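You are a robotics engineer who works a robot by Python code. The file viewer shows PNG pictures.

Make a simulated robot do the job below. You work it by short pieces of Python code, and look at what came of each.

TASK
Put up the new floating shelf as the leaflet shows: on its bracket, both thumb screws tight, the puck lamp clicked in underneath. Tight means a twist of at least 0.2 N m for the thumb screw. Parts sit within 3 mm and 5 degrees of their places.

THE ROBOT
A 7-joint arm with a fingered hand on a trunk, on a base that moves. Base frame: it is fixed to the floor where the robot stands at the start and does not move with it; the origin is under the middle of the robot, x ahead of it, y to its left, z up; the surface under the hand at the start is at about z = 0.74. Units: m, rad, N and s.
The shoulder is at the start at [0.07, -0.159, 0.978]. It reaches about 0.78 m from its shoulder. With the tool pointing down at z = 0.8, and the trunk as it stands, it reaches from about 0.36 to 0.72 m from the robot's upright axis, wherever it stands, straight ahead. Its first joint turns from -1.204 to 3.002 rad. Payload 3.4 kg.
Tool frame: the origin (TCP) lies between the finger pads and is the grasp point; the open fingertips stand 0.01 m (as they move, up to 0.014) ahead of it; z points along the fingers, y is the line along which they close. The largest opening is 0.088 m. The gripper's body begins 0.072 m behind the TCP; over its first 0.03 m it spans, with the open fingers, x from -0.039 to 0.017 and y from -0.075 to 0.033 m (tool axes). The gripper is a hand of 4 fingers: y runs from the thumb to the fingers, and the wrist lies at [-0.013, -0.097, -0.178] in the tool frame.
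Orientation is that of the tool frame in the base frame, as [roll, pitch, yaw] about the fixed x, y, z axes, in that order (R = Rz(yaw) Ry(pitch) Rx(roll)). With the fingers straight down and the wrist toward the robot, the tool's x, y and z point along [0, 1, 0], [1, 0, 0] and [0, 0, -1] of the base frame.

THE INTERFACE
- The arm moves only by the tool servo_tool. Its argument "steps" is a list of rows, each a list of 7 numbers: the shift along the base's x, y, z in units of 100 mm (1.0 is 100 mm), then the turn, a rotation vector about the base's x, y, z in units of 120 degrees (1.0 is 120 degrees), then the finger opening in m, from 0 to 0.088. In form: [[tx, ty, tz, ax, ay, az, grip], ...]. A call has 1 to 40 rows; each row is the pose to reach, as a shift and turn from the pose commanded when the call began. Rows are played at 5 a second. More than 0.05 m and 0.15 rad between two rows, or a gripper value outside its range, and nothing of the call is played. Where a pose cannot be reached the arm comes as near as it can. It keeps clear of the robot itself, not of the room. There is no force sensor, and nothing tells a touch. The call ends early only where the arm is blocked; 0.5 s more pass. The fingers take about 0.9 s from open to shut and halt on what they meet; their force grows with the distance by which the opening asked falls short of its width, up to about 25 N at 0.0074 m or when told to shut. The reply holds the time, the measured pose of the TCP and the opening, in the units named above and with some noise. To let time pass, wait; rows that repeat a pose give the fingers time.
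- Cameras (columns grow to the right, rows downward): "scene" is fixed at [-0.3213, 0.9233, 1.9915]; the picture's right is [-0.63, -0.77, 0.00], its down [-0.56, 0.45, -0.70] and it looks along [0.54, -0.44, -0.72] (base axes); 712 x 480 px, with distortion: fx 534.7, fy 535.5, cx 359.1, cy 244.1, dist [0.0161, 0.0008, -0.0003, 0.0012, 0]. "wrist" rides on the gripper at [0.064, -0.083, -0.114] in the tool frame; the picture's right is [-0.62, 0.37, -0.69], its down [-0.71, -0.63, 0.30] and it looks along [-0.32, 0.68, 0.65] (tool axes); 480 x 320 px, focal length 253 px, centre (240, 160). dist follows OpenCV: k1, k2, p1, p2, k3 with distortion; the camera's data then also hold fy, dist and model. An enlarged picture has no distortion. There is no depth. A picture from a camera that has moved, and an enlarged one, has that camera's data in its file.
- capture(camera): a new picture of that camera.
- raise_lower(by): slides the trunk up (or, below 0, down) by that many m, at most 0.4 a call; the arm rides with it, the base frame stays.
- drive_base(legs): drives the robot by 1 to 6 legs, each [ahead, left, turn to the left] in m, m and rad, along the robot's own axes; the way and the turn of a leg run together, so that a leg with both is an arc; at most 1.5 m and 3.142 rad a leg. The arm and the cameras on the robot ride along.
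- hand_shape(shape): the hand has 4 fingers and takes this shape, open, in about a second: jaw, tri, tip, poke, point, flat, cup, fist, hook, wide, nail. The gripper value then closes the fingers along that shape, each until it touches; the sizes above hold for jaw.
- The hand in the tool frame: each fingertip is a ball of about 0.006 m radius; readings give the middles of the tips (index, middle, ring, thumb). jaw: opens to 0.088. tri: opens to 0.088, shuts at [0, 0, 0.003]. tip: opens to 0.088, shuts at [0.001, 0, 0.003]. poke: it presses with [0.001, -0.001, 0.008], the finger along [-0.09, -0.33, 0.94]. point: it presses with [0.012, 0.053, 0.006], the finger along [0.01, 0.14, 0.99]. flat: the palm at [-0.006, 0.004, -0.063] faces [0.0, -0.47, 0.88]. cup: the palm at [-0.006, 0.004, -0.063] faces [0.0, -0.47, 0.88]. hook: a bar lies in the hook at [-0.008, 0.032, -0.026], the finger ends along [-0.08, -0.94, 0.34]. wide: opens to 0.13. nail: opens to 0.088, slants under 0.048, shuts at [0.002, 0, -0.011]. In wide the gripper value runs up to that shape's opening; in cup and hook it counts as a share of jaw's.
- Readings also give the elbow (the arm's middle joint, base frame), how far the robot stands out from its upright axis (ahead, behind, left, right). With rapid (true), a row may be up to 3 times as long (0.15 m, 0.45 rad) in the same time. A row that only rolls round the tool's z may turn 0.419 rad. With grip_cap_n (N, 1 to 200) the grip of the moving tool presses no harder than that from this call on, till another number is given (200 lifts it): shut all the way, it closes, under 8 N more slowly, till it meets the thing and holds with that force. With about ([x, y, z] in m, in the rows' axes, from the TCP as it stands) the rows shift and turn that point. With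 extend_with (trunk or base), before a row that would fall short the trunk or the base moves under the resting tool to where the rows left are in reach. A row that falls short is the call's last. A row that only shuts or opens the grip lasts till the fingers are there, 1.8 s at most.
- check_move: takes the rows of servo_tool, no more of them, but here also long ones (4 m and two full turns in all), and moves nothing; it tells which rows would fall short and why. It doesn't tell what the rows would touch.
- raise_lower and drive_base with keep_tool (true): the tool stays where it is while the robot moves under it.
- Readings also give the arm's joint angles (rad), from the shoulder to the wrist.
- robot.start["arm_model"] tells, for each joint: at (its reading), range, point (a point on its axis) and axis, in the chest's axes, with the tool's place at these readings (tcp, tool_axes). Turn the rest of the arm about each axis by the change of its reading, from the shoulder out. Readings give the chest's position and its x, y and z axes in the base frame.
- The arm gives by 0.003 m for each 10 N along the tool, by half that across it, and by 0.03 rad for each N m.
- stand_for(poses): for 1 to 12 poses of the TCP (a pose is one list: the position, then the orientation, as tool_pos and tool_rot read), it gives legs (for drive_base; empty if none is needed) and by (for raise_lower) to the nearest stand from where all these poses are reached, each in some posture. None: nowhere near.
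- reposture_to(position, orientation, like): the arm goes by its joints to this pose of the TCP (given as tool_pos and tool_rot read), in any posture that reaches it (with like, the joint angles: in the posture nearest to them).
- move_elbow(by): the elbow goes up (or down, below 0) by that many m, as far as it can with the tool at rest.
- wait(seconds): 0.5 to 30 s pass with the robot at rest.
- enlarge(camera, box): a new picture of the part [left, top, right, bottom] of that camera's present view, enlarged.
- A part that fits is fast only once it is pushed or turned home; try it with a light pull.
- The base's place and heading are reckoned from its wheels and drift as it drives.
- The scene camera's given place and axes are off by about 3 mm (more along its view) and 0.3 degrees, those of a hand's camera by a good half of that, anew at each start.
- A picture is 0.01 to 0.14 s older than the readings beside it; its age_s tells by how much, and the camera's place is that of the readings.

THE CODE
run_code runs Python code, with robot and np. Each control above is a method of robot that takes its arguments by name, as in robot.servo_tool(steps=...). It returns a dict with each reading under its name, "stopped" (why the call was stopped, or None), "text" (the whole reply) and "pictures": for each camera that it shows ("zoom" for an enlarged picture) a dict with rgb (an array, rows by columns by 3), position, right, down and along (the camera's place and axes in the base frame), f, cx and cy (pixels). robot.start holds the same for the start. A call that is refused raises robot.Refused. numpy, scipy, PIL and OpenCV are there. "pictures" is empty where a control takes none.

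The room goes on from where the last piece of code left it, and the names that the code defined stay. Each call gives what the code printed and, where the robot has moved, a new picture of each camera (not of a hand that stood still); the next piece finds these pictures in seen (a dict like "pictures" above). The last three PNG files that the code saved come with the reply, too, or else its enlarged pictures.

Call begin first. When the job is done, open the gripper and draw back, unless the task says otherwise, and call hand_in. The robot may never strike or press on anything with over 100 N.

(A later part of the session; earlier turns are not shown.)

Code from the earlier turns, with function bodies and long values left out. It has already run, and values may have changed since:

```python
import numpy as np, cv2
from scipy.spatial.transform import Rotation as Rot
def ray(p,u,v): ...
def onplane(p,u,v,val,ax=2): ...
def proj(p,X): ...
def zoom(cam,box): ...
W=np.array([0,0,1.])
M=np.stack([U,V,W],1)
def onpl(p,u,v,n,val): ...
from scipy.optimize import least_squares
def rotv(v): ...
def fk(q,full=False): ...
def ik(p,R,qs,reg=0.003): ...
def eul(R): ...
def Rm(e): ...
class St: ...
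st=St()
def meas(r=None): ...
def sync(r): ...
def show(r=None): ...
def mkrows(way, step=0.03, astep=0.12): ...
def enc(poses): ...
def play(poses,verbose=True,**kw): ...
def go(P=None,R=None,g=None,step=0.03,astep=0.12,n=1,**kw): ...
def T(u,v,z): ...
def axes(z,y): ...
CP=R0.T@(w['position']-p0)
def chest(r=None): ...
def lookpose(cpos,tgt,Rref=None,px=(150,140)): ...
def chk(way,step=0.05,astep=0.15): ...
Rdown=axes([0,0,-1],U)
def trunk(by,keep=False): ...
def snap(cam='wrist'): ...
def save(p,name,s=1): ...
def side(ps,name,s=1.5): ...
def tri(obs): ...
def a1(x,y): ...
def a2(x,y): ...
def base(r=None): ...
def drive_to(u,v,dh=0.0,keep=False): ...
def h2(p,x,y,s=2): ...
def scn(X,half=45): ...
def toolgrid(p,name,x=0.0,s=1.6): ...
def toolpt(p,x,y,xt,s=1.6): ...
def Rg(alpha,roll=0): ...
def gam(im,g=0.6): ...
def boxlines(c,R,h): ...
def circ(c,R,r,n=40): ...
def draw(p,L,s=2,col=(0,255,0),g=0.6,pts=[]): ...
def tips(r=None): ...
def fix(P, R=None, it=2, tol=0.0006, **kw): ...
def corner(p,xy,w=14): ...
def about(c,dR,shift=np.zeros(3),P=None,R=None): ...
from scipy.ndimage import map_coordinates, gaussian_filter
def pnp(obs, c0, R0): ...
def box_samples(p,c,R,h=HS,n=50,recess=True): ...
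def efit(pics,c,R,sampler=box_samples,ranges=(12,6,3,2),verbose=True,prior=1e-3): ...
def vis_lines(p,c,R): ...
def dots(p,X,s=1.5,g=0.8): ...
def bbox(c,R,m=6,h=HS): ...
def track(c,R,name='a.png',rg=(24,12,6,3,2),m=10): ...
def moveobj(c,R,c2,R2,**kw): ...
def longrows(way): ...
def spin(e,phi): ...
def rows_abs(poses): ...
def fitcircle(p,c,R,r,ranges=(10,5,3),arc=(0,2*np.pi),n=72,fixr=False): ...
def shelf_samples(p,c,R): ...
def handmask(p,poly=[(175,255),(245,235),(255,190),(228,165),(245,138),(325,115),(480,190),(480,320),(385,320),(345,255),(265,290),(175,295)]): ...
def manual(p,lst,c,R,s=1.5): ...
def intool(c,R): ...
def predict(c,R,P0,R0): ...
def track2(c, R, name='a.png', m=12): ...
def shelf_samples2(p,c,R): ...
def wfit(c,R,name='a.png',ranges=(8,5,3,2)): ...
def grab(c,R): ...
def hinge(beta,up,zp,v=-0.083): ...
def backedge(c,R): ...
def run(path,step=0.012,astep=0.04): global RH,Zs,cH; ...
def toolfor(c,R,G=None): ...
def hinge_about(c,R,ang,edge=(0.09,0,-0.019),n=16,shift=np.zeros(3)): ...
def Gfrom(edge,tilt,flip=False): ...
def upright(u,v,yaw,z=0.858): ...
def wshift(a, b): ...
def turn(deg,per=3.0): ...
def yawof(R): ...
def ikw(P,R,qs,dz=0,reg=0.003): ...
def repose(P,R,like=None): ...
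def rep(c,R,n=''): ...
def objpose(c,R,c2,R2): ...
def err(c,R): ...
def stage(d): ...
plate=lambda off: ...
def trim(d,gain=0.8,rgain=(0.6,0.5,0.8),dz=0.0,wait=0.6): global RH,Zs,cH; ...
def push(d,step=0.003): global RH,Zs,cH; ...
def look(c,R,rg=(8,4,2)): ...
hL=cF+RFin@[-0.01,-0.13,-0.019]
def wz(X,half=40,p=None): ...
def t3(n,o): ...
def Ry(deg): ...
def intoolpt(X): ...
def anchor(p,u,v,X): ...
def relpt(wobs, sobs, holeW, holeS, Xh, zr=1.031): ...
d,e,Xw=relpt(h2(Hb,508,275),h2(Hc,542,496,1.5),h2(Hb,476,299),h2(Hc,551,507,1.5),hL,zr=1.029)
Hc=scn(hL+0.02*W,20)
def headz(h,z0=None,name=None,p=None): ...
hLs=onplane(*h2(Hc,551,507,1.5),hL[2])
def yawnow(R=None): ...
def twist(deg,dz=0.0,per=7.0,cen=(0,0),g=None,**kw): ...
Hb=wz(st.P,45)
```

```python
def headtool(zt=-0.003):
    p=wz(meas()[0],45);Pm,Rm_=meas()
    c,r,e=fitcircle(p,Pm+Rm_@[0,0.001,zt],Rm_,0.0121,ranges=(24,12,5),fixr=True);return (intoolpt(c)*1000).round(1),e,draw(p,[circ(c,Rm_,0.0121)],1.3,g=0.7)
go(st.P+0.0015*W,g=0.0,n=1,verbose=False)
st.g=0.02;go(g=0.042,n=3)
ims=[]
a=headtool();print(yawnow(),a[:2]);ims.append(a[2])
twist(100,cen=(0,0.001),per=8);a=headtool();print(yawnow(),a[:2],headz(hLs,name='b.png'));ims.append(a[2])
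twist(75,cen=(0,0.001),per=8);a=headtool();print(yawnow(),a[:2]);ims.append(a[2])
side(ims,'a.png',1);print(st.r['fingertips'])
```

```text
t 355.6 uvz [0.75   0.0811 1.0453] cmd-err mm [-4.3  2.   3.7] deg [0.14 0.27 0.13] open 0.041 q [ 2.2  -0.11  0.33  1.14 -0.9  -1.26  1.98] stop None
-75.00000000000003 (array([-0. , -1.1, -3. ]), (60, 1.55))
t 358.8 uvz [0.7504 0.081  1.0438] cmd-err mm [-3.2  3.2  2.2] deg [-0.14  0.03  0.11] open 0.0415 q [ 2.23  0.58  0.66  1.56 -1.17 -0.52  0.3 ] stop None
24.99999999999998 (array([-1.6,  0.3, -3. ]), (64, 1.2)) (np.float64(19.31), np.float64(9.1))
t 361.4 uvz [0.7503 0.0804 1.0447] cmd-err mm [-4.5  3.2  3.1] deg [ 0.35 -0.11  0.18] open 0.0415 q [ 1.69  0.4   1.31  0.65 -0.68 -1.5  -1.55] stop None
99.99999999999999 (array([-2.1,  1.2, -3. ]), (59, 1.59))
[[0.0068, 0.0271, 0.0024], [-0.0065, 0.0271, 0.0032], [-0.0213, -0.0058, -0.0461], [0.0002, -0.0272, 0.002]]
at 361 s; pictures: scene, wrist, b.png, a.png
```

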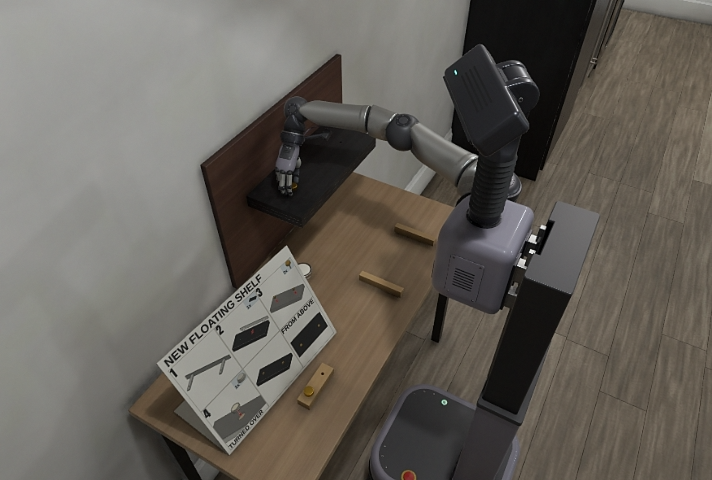

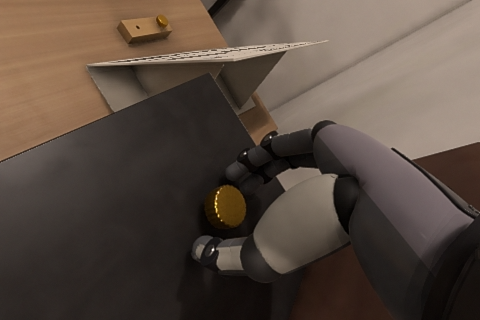

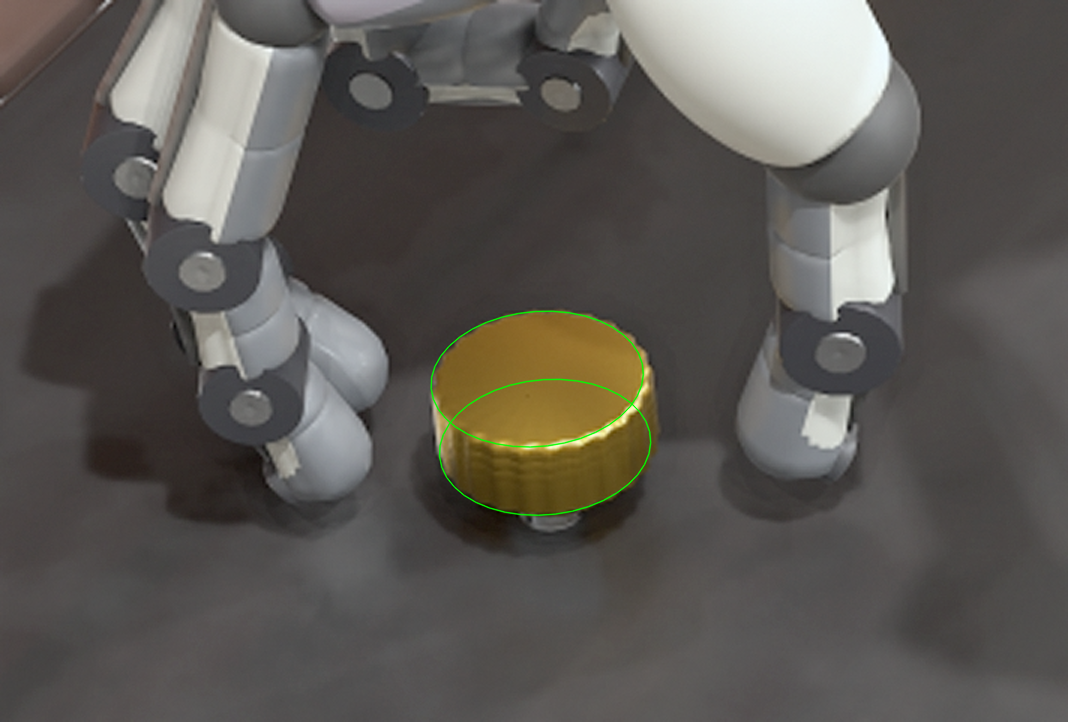

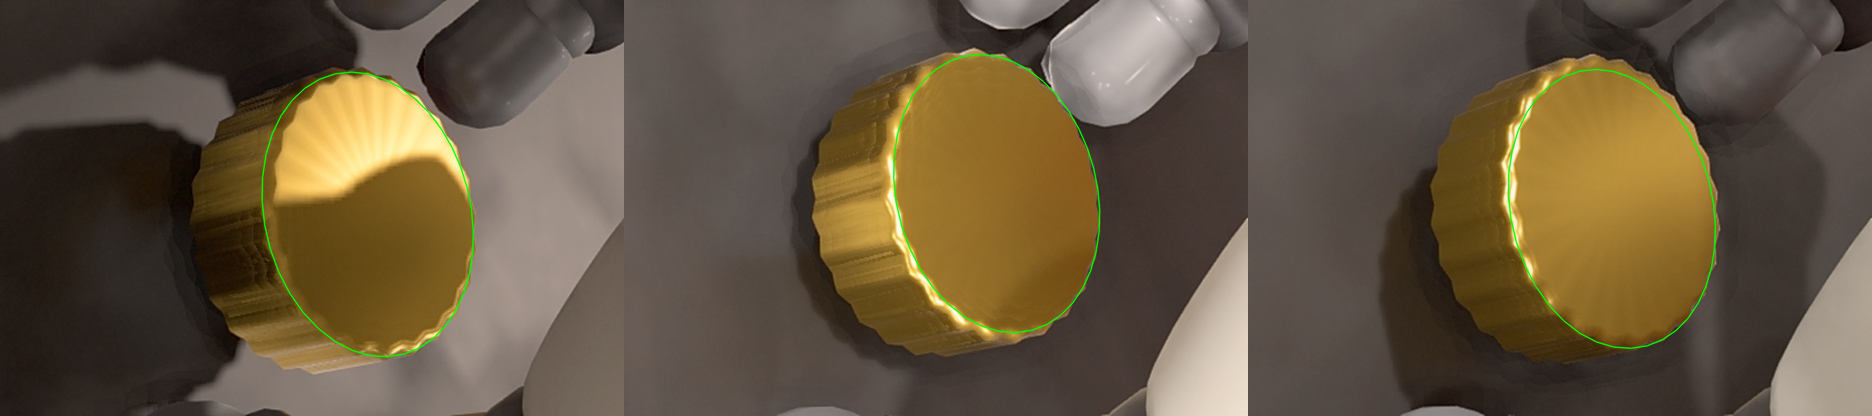

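```python
def stroke(h,a1=-75,a0=100,cap=20,dz=-0.0005,name='b.png',meas_at=25):
    z0=st.P.copy()
    play(mkrows([(None,None,0.0,4),(None,None,0.0,1),(st.P-0.0006*W,None,0.0,1)]),verbose=False,grip_cap_n=cap)
    ft=st.r['fingertips']
    ok=twist(a1-yawnow(),dz,per=7,verbose=False)
    lag=np.degrees(Rot.from_matrix(meas()[1]@st.R.T).as_rotvec()[2]);ft2=st.r['fingertips'];q=np.array(st.r['joint angles']).round(2)
    st.g=0.02;play(mkrows([(None,None,0.042,3),(z0+dz*W,None,None,1)]),verbose=False)
    twist(meas_at-yawnow(),per=8.4,verbose=False)
    hz=headz(h,name=name)
    twist(a0-yawnow(),per=8.4,verbose=False)
    print('t',st.r['time'],'head',hz,'yaw lag',lag.round(2),'tips',[ft2[i][:2] for i in(0,1,3)],'z',meas()[0][2],ok)
    return hz
log=[]
for k in range(3): log.append(stroke(hLs))
```

```text
t 377.3 head (np.float64(18.86), np.float64(8.88)) yaw lag 0.3 tips [[0.0064, 0.0154], [-0.0072, 0.012], [0.0007, -0.0156]] z 1.0444 True
t 393.1 head (np.float64(18.41), np.float64(8.43)) yaw lag 0.01 tips [[0.0062, 0.0153], [-0.0069, 0.0143], [-0.001, -0.0149]] z 1.0441 True
t 410.0 head (np.float64(17.74), np.float64(7.97)) yaw lag 0.13 tips [[0.0053, 0.0135], [-0.0077, 0.0138], [-0.0006, -0.0157]] z 1.043 True
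at 410 s; pictures: scene, wrist, b.png
```

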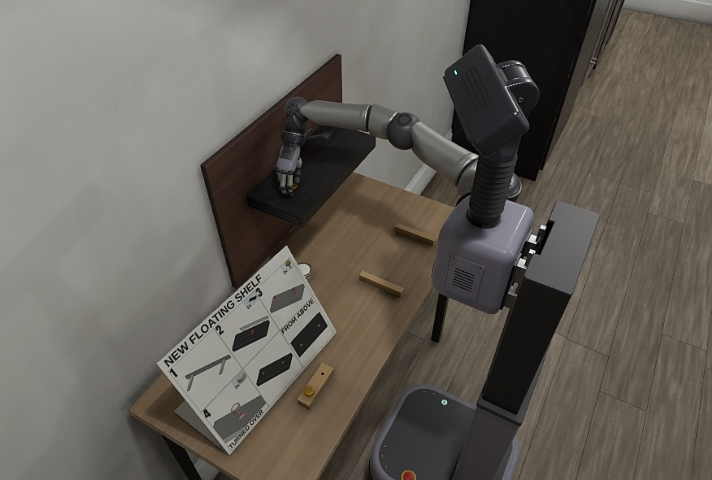

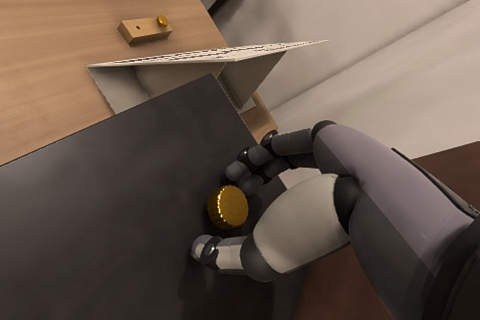

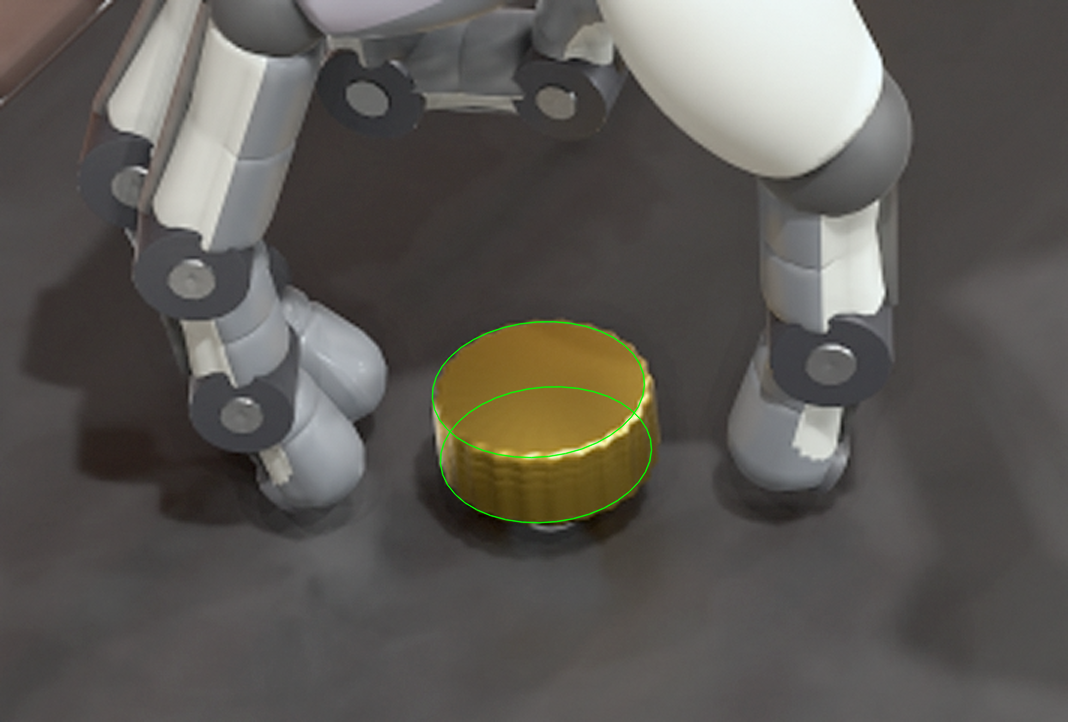

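```python
for k in range(4):
    log.append(stroke(hLs))
    if log[-1][0]<16.1 or sum(log[-2])-sum(log[-1])<0.45:break
```

```text
t 426.2 head (np.float64(17.29), np.float64(7.52)) yaw lag 0.24 tips [[0.0072, 0.0139], [-0.0096, 0.0137], [-0.0001, -0.0156]] z 1.0419 True
t 443.0 head (np.float64(16.84), np.float64(7.07)) yaw lag 0.18 tips [[0.0084, 0.014], [-0.0065, 0.0145], [0.0009, -0.0149]] z 1.0426 True
t 459.4 head (np.float64(16.4), np.float64(6.62)) yaw lag -0.16 tips [[0.0071, 0.014], [-0.0084, 0.0143], [-0.0007, -0.0148]] z 1.0419 True
t 475.4 head (np.float64(15.95), np.float64(5.94)) yaw lag 0.36 tips [[0.0077, 0.015], [-0.0068, 0.0142], [-0.0017, -0.0155]] z 1.0393 True
at 475 s; pictures: scene, wrist, b.png
```

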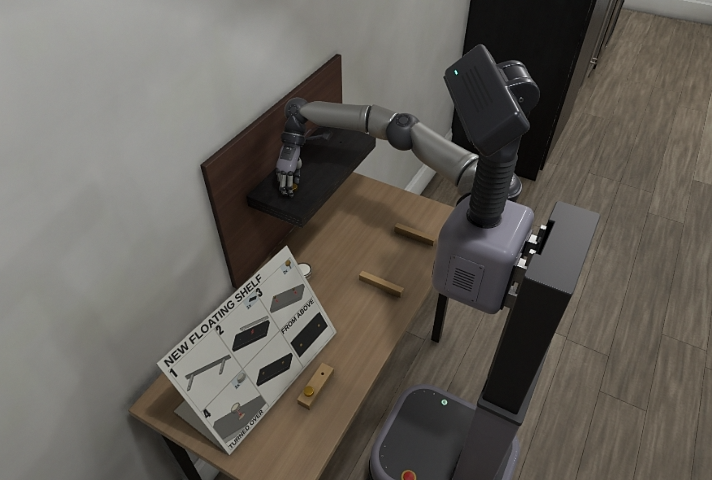

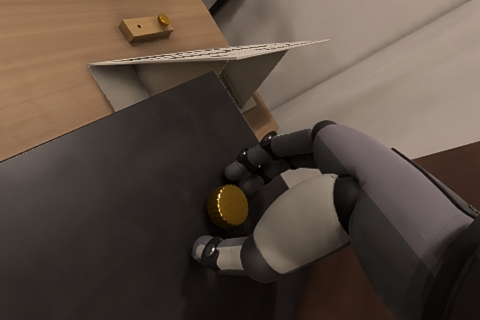

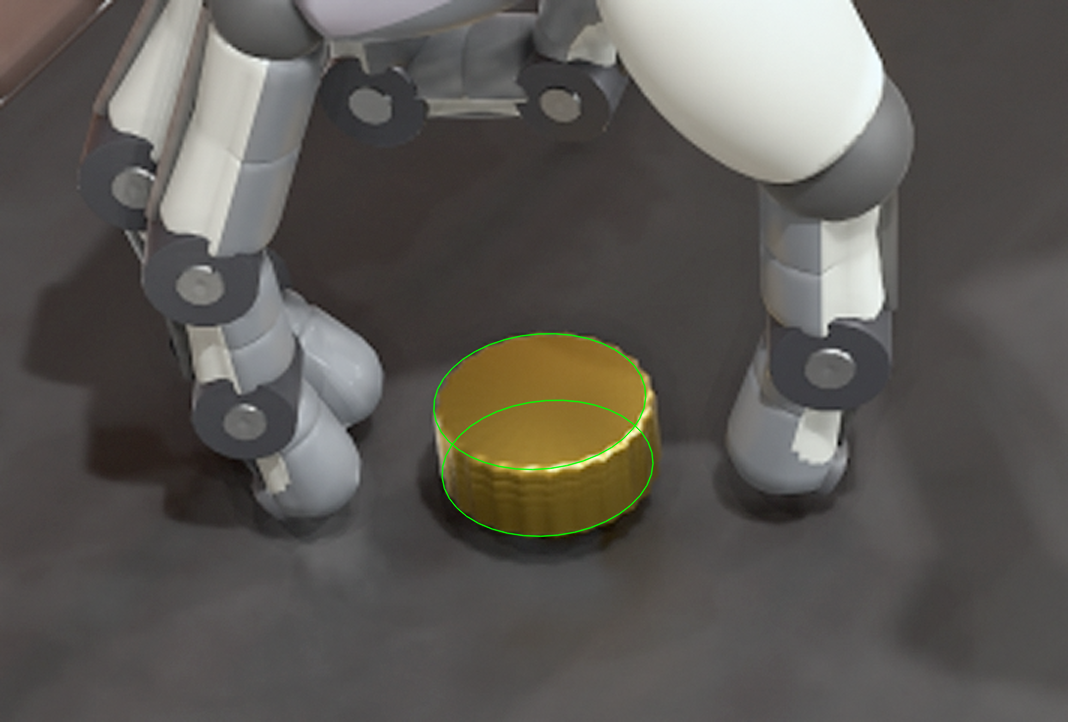

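```python
def knurl(dbg=None,N=None):
    p=wz(meas()[0],45);Pm,Rm_=meas()
    hsv=cv2.cvtColor(p['rgb'],cv2.COLOR_RGB2HSV).astype(float);f=gaussian_filter(hsv[...,1],0.8)
    # near side of the lower rim, in tool axes
    a0=np.arctan2(CP[1],CP[0]);ang=a0+np.radians(np.linspace(-15,75,181));rr=np.linspace(0.006,0.02,281)
    X=Pm+(np.stack([np.outer(np.cos(ang),rr)-0.001,np.outer(np.sin(ang),rr)+0.001,np.full((len(ang),len(rr)),0.007)],-1))@Rm_.T
    q=proj(p,X);s=map_coordinates(f,[q[...,1],q[...,0]],order=1,mode='nearest')
    g=s[:,:-8]-s[:,8:];j=g.argmax(1)+4;r=rr[j];pts=np.stack([np.cos(ang)*r,np.sin(ang)*r],1)
    ss=least_squares(lambda c:np.linalg.norm(pts-c,axis=1)-0.012,np.zeros(2),loss='soft_l1',f_scale=3e-4);d=pts-ss.x;th_=np.unwrap(np.arctan2(d[:,1],d[:,0]));rad=np.linalg.norm(d,axis=1)
    rad=rad-np.polyval(np.polyfit(th_,rad,3),th_)
    if dbg is not None:
        im=cv2.resize(gam(p['rgb'],.7),None,fx=1.3,fy=1.3)
        for i in range(0,len(ang),2):cv2.circle(im,tuple(((q[i,j[i]]+.5)*1.3-.5).round().astype(int).tolist()),1,(0,255,0),-1)
        dbg.append(im)
    if N is None: return [(n,round(abs((rad*np.exp(-1j*n*th_)).mean())*2000,3)) for n in range(14,37,2)]
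    z=(rad*np.exp(-1j*N*th_)).mean();return round(float(np.degrees(-np.angle(z))/N),1),round(float(abs(z)*2000),2)
dbg=[];print(knurl(dbg));save(dbg[0],'a.png',1.5)
```

```text
[(14, np.float64(0.057)), (16, np.float64(0.064)), (18, np.float64(0.022)), (20, np.float64(0.126)), (22, np.float64(0.179)), (24, np.float64(0.134)), (26, np.float64(0.039)), (28, np.float64(0.023)), (30, np.float64(0.019)), (32, np.float64(0.014)), (34, np.float64(0.025)), (36, np.float64(0.01))]
at 475 s; pictures: a.png
```

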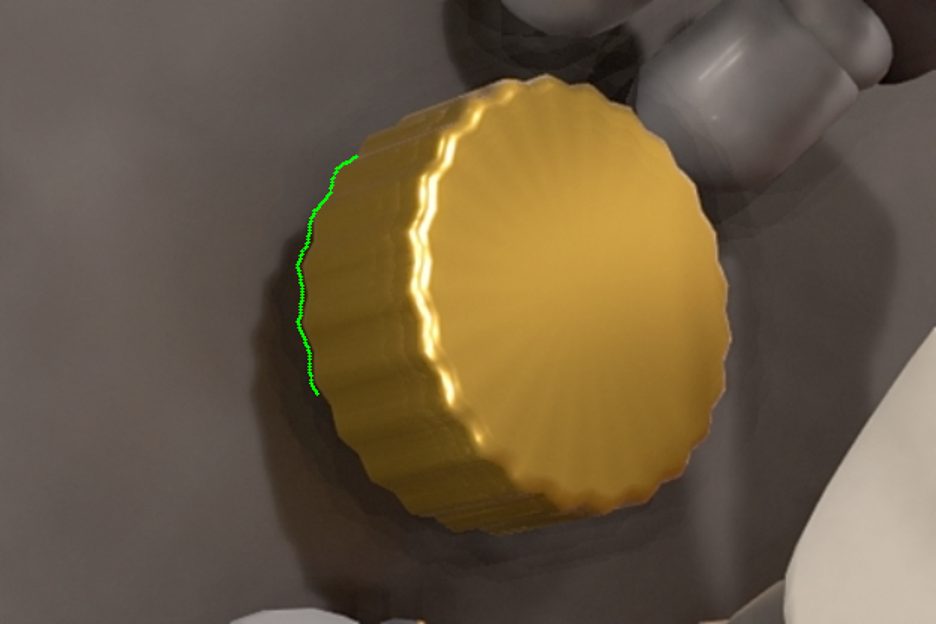

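```python
def lagz(): return round(float(np.degrees(Rot.from_matrix(meas()[1]@st.R.T).as_rotvec()[2])),2)
def tp(): 
    f=np.array(st.r['fingertips'])*1000;return [f[i].round(1).tolist() for i in (0,1,3)]
def parts(n=7,step=-24.5,cap=20,dz=-0.00005):
    play(mkrows([(None,None,0.0,4),(None,None,0.0,1),(st.P-0.0004*W,None,0.0,1)]),verbose=False,grip_cap_n=cap)
    dbg=[];print('closed',knurl(dbg,22),lagz(),tp())
    for k in range(n):
        twist(step,dz,per=5,verbose=False);print(round(yawnow()),knurl(dbg,22),lagz(),tp(),st.r['opening'])
    return dbg
zopen=st.P.copy()
dbg=parts()
side([d[:,150:560] for d in dbg[::2]],'a.png',1)
```

```text
closed (6.7, 0.17) -0.11 [[7.7, 16.9, 3.2], [-7.7, 14.2, 3.2], [0.6, -14.0, 2.0]]
76 (0.3, 0.14) -0.08 [[8.1, 15.9, 3.4], [-7.7, 14.2, 3.2], [-1.0, -14.5, 2.0]] 0.0174
51 (-7.3, 0.15) 0.06 [[7.3, 15.2, 4.0], [-7.2, 15.0, 3.1], [0.0, -15.2, 2.1]] 0.0174
27 (1.3, 0.09) 0.27 [[6.4, 15.2, 3.6], [-7.5, 13.3, 2.0], [0.6, -14.2, 1.9]] 0.017
2 (3.1, 0.05) 0.3 [[6.4, 15.2, 3.6], [-7.4, 13.7, 3.3], [-0.1, -14.9, 1.8]] 0.0169
-22 (-0.8, 0.27) 0.11 [[6.4, 15.2, 3.6], [-7.5, 14.5, 2.1], [-2.0, -14.4, 2.3]] 0.0169
-47 (2.5, 0.25) 0.09 [[7.5, 13.6, 3.3], [-7.7, 14.3, 2.9], [-0.1, -14.9, 1.7]] 0.0165
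-71 (3.6, 0.03) 0.24 [[7.5, 13.6, 3.3], [-7.9, 12.9, 2.8], [-0.1, -14.9, 1.7]] 0.0163
at 489 s; pictures: scene, wrist, a.png
```

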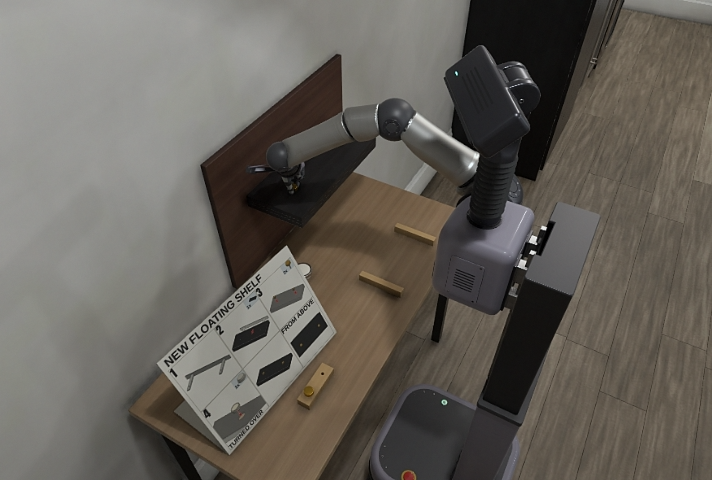

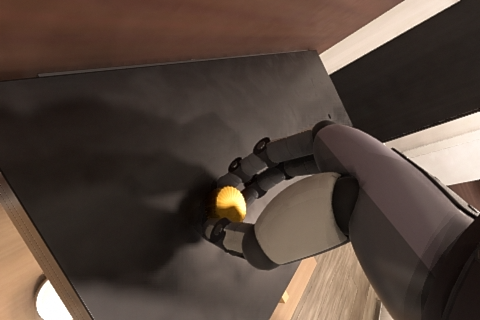

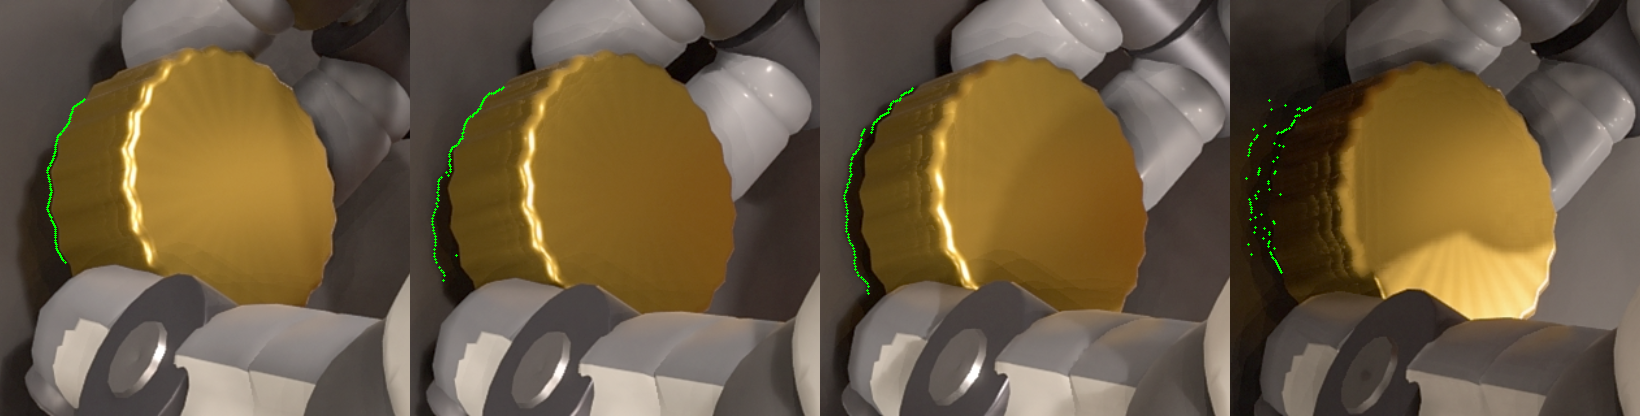

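```python
def knurl(dbg=None,N=None):
    p=wz(meas()[0],45);Pm,Rm_=meas()
    rgb=p['rgb'].astype(float);f=gaussian_filter((rgb[...,0]-rgb[...,2])/(rgb[...,0]+rgb[...,2]+30),0.7)
    a0=np.arctan2(CP[1],CP[0])+np.pi;ang=a0+np.radians(np.linspace(-60,50,221));rr=np.linspace(0.006,0.02,281)
    X=Pm+(np.stack([np.outer(np.cos(ang),rr)-0.001,np.outer(np.sin(ang),rr)+0.001,np.full((len(ang),len(rr)),-0.003)],-1))@Rm_.T
    q=proj(p,X);s=map_coordinates(f,[q[...,1],q[...,0]],order=1,mode='nearest')
    g=s[:,:-8]-s[:,8:];j=g.argmax(1)+4;r=rr[j];pts=np.stack([np.cos(ang)*r-0.001,np.sin(ang)*r+0.001],1)
    ss=least_squares(lambda c:np.linalg.norm(pts-c,axis=1)-0.0122,np.zeros(2),loss='soft_l1',f_scale=3e-4);d=pts-ss.x;th_=np.unwrap(np.arctan2(d[:,1],d[:,0]));rad=np.linalg.norm(d,axis=1)
    rad=np.clip(rad-np.polyval(np.polyfit(th_,rad,3),th_),-4e-4,4e-4)
    if dbg is not None:
        im=cv2.resize(gam(p['rgb'],.7),None,fx=1.3,fy=1.3)
        for i in range(0,len(ang),3):cv2.circle(im,tuple(((q[i,j[i]]+.5)*1.3-.5).round().astype(int).tolist()),1,(0,255,0),-1)
        dbg.append(im)
    if N is None: return [(n,round(float(abs((rad*np.exp(-1j*n*th_)).mean())*2000),3)) for n in range(18,30)]
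    t0=th_-a0;z=(rad*np.exp(-1j*N*t0)).mean();return round(float(np.degrees(-np.angle(z))/N),1),round(float(abs(z)*2000),2)
def back(h,z0,a0=100):
    st.g=0.02;play(mkrows([(None,None,0.042,3),(z0,None,None,1)]),verbose=False)
    twist(25-yawnow(),per=8.4,verbose=False);hz=headz(h,name='b.png');kn=knurl(None,24)
    twist(a0-yawnow(),per=8.4,verbose=False);print('head',hz,kn);return hz
zopen=zopen-0.0005*W
log.append(back(hLs,zopen))
dbg=[];print(knurl(dbg));save(dbg[0],'a.png',1.5)
```

```text
head (np.float64(15.5), np.float64(5.71)) (-4.3, 0.14)
[(18, 0.06), (19, 0.099), (20, 0.119), (21, 0.084), (22, 0.007), (23, 0.08), (24, 0.123), (25, 0.105), (26, 0.046), (27, 0.03), (28, 0.057), (29, 0.049)]
at 496 s; pictures: scene, wrist, b.png, a.png
```

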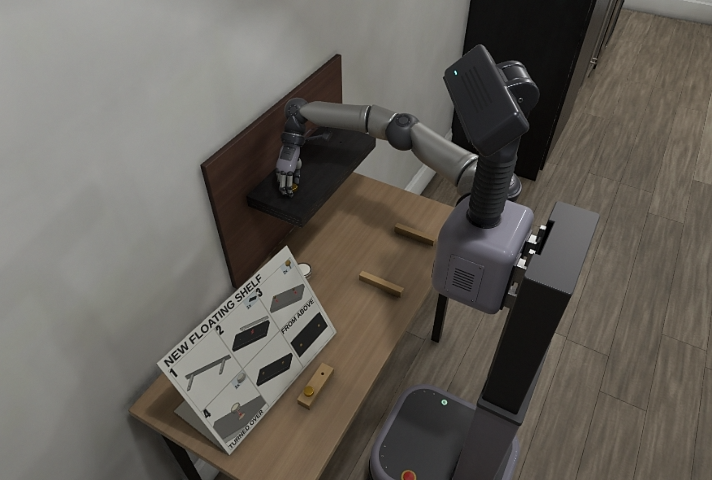

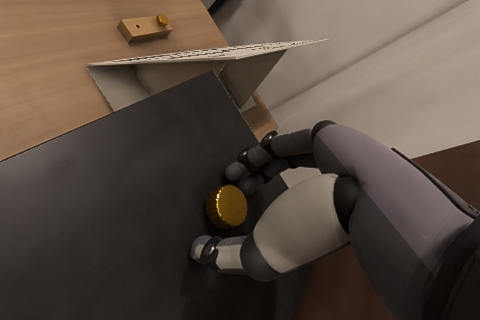

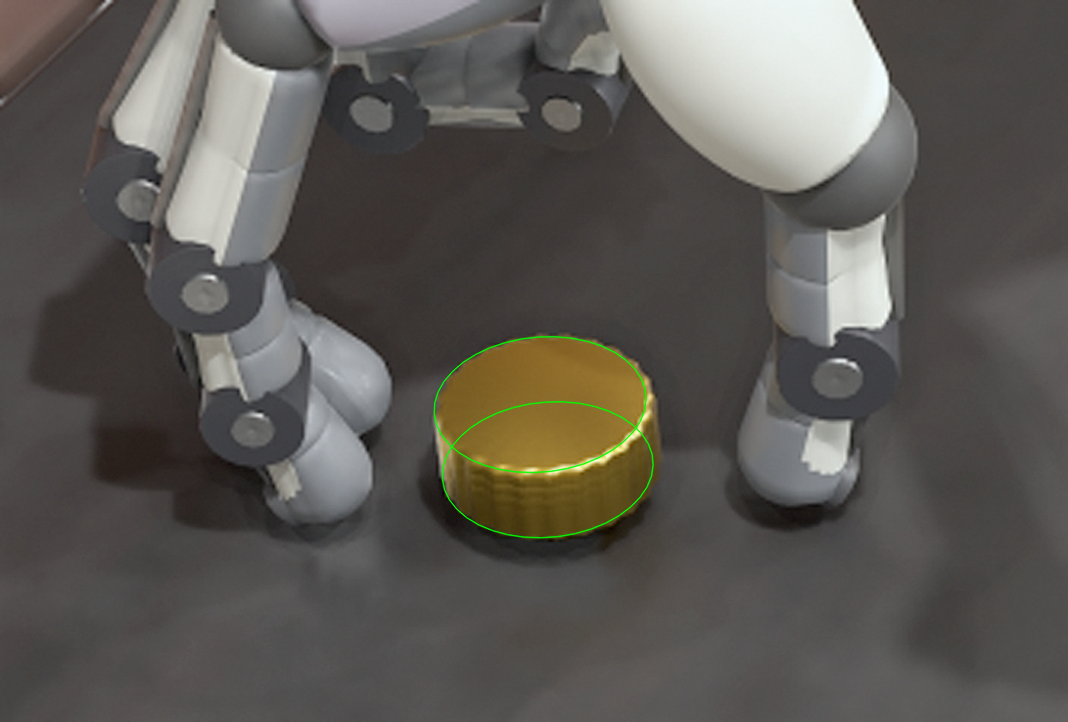

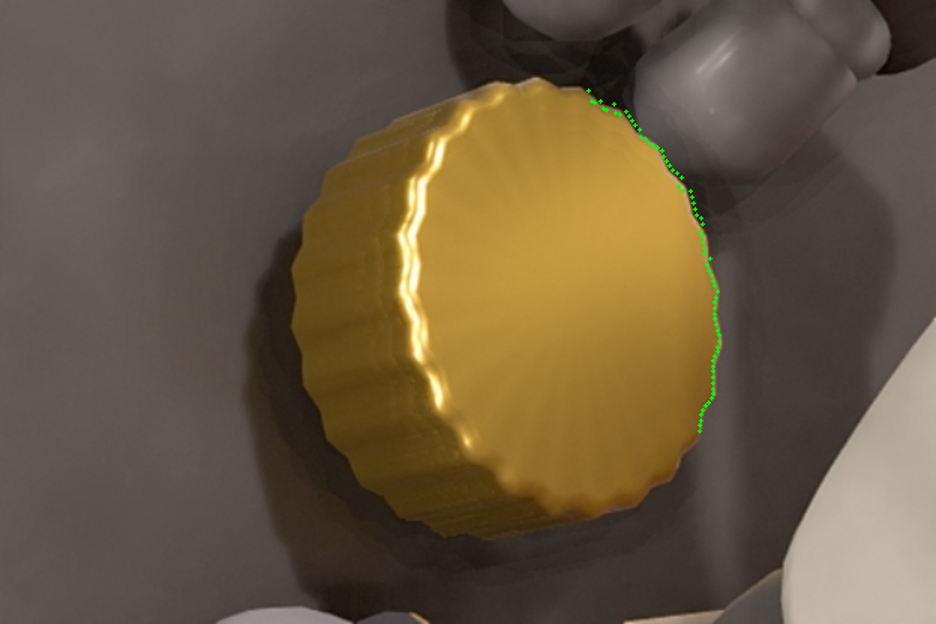

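```python
import inspect
print(log)
show()
print(zopen@M if hasattr(zopen,'shape') else zopen)
```

```text
[(np.float64(18.86), np.float64(8.88)), (np.float64(18.41), np.float64(8.43)), (np.float64(17.74), np.float64(7.97)), (np.float64(17.29), np.float64(7.52)), (np.float64(16.84), np.float64(7.07)), (np.float64(16.4), np.float64(6.62)), (np.float64(15.95), np.float64(5.94)), (np.float64(15.5), np.float64(5.71))]
t 496.2 uvz [0.7508 0.08   1.0399] cmd-err mm [-3.9  2.7  2.3] deg [ 0.34 -0.06 -0.11] open 0.0416 q [ 1.7   0.41  1.26  0.66 -0.64 -1.49 -1.56] stop None
[0.7547 0.0772 1.0376]
at 496 s; pictures: none, as the robot has not moved
```

```python
dbg=parts(7,-25,cap=200)
hz=back(hLs,zopen);log.append(hz);zopen=zopen-0.0004*W
show()
```

```text
closed (-0.9, 0.08) -0.05 [[7.2, 14.6, 3.1], [-8.6, 14.9, 3.3], [0.1, -13.8, 2.1]]
75 (1.1, 0.06) -0.03 [[7.6, 15.0, 3.2], [-8.6, 14.9, 3.3], [-2.1, -14.2, 2.4]] 0.0168
50 (1.0, 0.09) 0.55 [[7.6, 14.0, 2.5], [-8.6, 14.9, 3.3], [-1.1, -13.6, 1.9]] 0.0164
25 (-1.6, 0.08) 0.4 [[6.9, 14.8, 2.9], [-6.7, 14.6, 1.6], [-1.1, -13.6, 1.9]] 0.0163
0 (-6.0, 0.07) 0.41 [[7.7, 13.7, 2.1], [-6.7, 14.6, 1.6], [-1.5, -15.4, 2.1]] 0.0162
-25 (7.7, 0.04) 0.49 [[7.7, 13.7, 2.1], [-7.9, 13.2, 3.6], [-1.5, -15.4, 2.1]] 0.0154
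-50 (6.8, 0.14) -0.23 [[5.9, 15.2, 2.7], [-7.7, 6.9, 1.2], [-1.4, -12.8, 0.8]] 0.0137
-75 (-5.2, 0.05) -0.21 [[4.1, 14.2, 2.8], [-7.9, 2.9, -1.4], [-4.4, -10.1, 0.8]] 0.0131
head (np.float64(15.5), np.float64(5.49)) (7.1, 0.18)
t 517.8 uvz [0.7504 0.0809 1.0409] cmd-err mm [-4.3  3.6  3.3] deg [ 0.41 -0.16  0.29] open 0.0415 q [ 1.7   0.4   1.26  0.66 -0.64 -1.49 -1.57] stop None
at 518 s; pictures: scene, wrist, b.png
```

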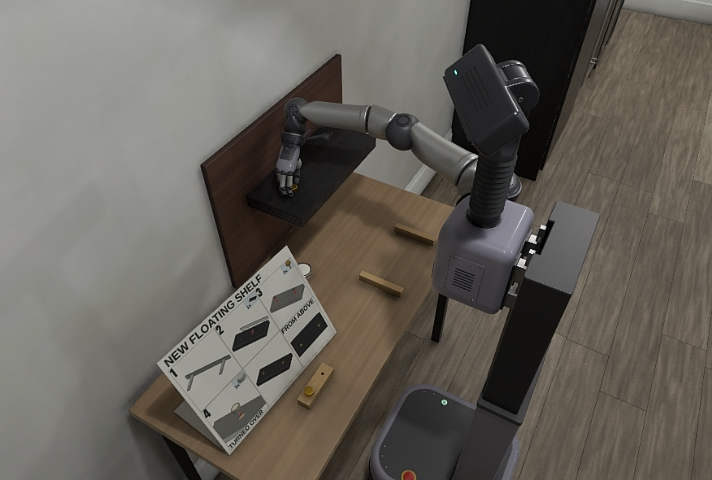

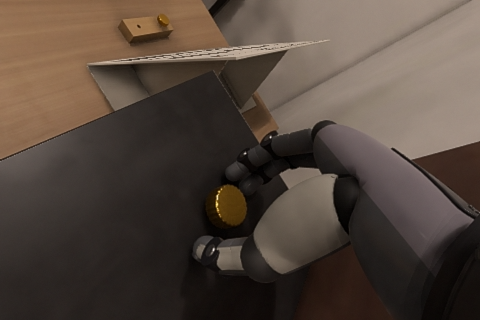

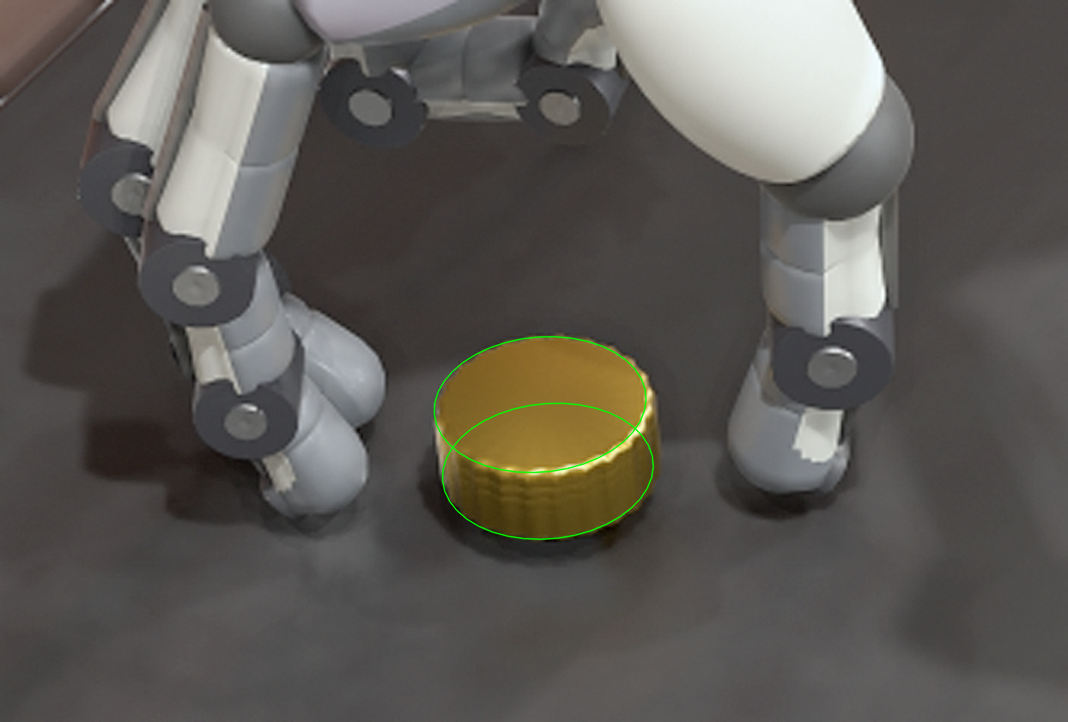

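```python
def lagavg(n=6):
    L=[];Ps=[]
    for i in range(n):
        st.r=robot.wait(seconds=0.5);p,R=meas();L.append(np.degrees(Rot.from_matrix(R@st.R.T).as_rotvec()));Ps.append(p)
    L=np.array(L);return L.mean(0).round(2),L[:,2].std().round(2),(np.mean(Ps,0)@M).round(4)
print('open',lagavg())
play(mkrows([(None,None,0.0,4),(None,None,0.0,1)]),verbose=False,grip_cap_n=200)
print('closed',lagavg(),tp(),st.r['opening'])
for k in range(4):
    twist(-8,0,per=3,verbose=False);print(round(yawnow()),lagavg(),tp(),st.r['opening'],knurl(None,24))
```

```text
open (array([0.44, 0.01, 0.37]), np.float64(0.05), array([0.7514, 0.0801, 1.039 ]))
closed (array([0.31, 0.04, 0.18]), np.float64(0.07), array([0.7516, 0.0797, 1.0387])) [[6.2, 15.3, 3.8], [-7.7, 14.4, 2.8], [0.9, -14.5, 2.0]] 0.018
92 (array([ 0.18, -0.09,  0.32]), np.float64(0.11), array([0.7492, 0.0807, 1.0401])) [[5.6, 14.9, 1.4], [-7.1, 14.7, 3.5], [-0.9, -13.5, 1.7]] 0.0176 (0.3, 0.09)
84 (array([ 0.16, -0.03,  0.82]), np.float64(0.0), array([0.7495, 0.0814, 1.0396])) [[6.9, 14.4, 2.5], [-6.6, 15.9, 3.3], [1.7, -13.8, 2.1]] 0.0174 (-7.2, 0.14)
76 (array([ 0.43, -0.16,  0.44]), np.float64(0.22), array([0.7505, 0.0875, 1.0413])) [[6.0, 8.1, 3.0], [-6.6, 7.0, 1.9], [13.2, 8.9, -4.9]] 0.0031 (-3.5, 0.13)
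68 (array([ 0.72, -0.4 ,  0.28]), np.float64(0.03), array([0.752 , 0.088 , 1.0422])) [[8.2, 7.2, 3.3], [-9.4, 6.2, 3.1], [14.3, 8.3, -4.8]] 0.0025 (7.4, 0.09)
at 542 s; pictures: scene, wrist, 636_zoom.png, 644_zoom.png, 652_zoom.png
```

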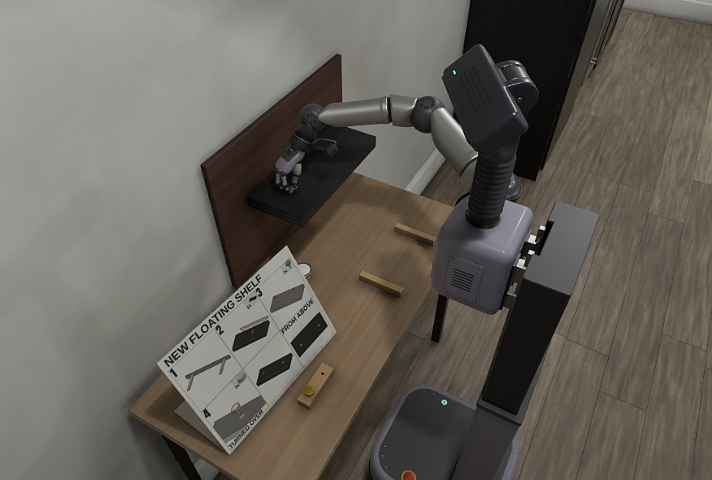

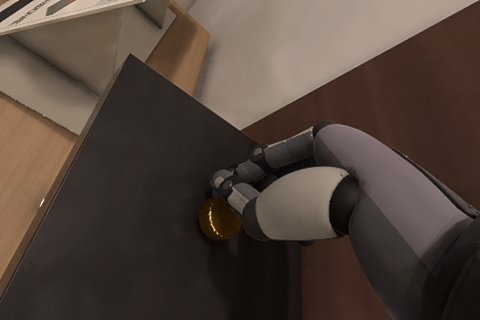

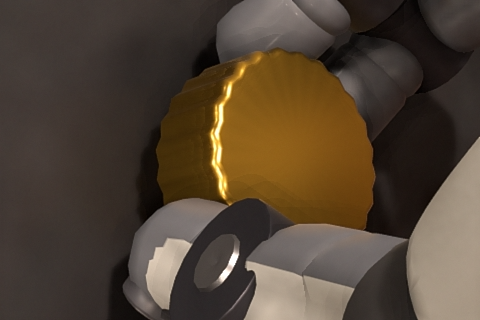

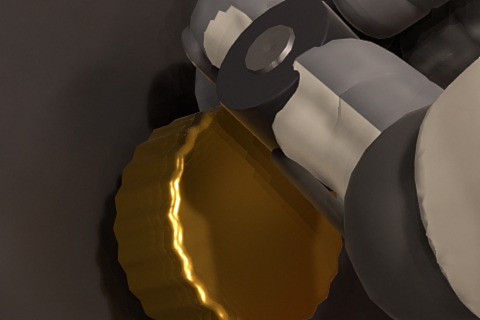

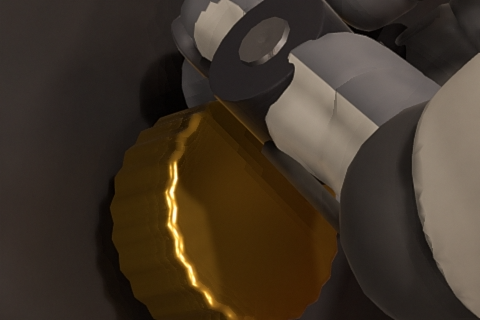

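```python
play(mkrows([(None,None,0.02,2),(None,None,0.044,3)]),verbose=False);show();print(tp())
twist(25-yawnow(),per=8.4,verbose=False);show();print(headz(hLs,name='b.png'),knurl(None,24),tp())
r=headtool();print(r[:2]);save(r[2],'c.png')
```

```text
t 545.1 uvz [0.7495 0.0795 1.0406] cmd-err mm [-5.2  2.3  3. ] deg [ 0.24 -0.41 -0.03] open 0.0421 q [ 1.83  0.67  1.17  1.19 -0.79 -0.97 -0.91] stop None
[[6.6, 27.4, 2.5], [-6.9, 27.7, 4.0], [-0.2, -27.6, 1.2]]
t 546.9 uvz [0.7518 0.0799 1.0396] cmd-err mm [-2.9  2.7  2. ] deg [-0.12 -0.16  0.05] open 0.0424 q [ 2.2   0.58  0.68  1.56 -1.21 -0.51  0.33] stop None
(np.float64(15.5), np.float64(5.71)) (6.8, 0.18) [[6.6, 27.4, 2.5], [-6.9, 27.7, 4.0], [-0.8, -29.2, 2.1]]
(array([-1.8,  0.7, -3. ]), (66, 1.12))
at 547 s; pictures: scene, wrist, b.png, c.png
```

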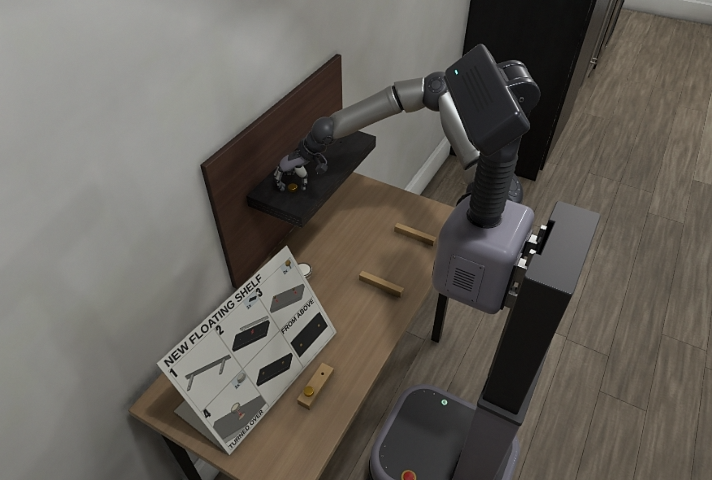

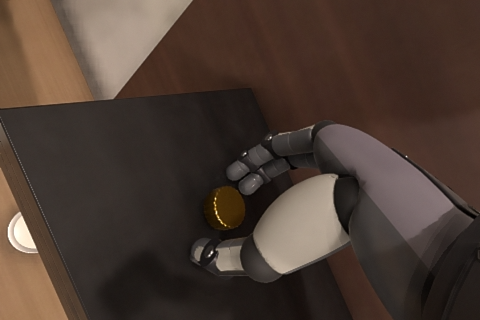

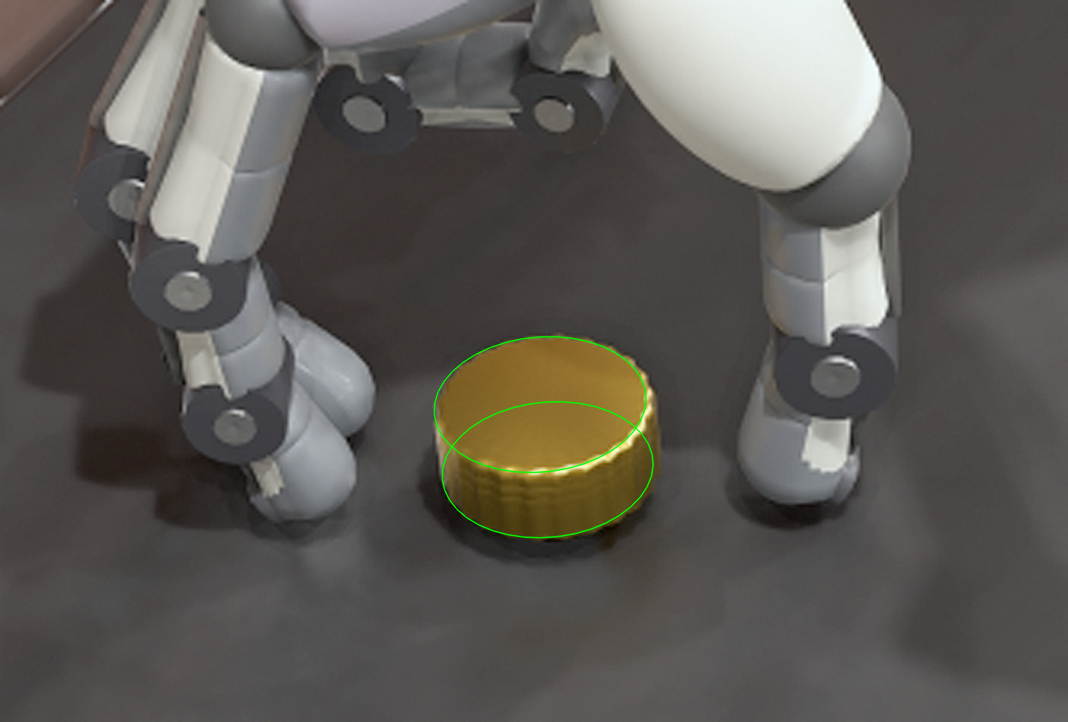

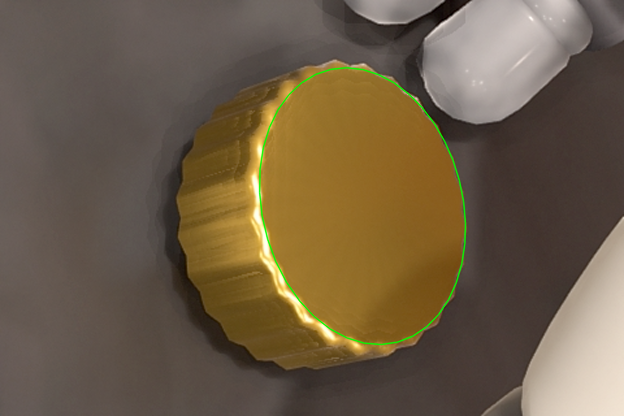

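```python
twist(100-yawnow(),per=8.4,verbose=False);show()
r=headtool();print(r[:2])
A=[]
for k in range(3):
    twist(-6,0,per=3,verbose=False);robot.wait(seconds=0.5);A.append(snap('wrist'))
twist(18,0,per=6,verbose=False)
save(side([A[0]['rgb'],A[2]['rgb']]) if False else A[2]['rgb'],'a.png',2)
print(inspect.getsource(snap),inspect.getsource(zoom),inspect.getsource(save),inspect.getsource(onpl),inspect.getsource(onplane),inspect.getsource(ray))
```

```text
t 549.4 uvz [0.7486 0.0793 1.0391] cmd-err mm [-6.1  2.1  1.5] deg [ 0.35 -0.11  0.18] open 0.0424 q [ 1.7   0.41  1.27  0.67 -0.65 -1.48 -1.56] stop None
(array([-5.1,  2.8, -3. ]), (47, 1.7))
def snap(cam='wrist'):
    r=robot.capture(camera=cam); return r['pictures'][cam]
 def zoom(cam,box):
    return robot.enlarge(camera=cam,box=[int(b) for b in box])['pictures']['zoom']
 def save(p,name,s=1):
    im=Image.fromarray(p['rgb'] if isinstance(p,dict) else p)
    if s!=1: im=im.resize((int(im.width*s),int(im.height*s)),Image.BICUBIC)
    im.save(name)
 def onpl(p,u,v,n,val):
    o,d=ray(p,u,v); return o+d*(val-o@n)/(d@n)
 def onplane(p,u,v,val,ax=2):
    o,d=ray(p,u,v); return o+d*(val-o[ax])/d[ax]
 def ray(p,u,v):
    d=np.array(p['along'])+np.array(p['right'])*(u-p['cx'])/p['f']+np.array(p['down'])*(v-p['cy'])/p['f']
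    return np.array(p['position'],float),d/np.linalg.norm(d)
at 554 s; pictures: scene, wrist, a.png
```

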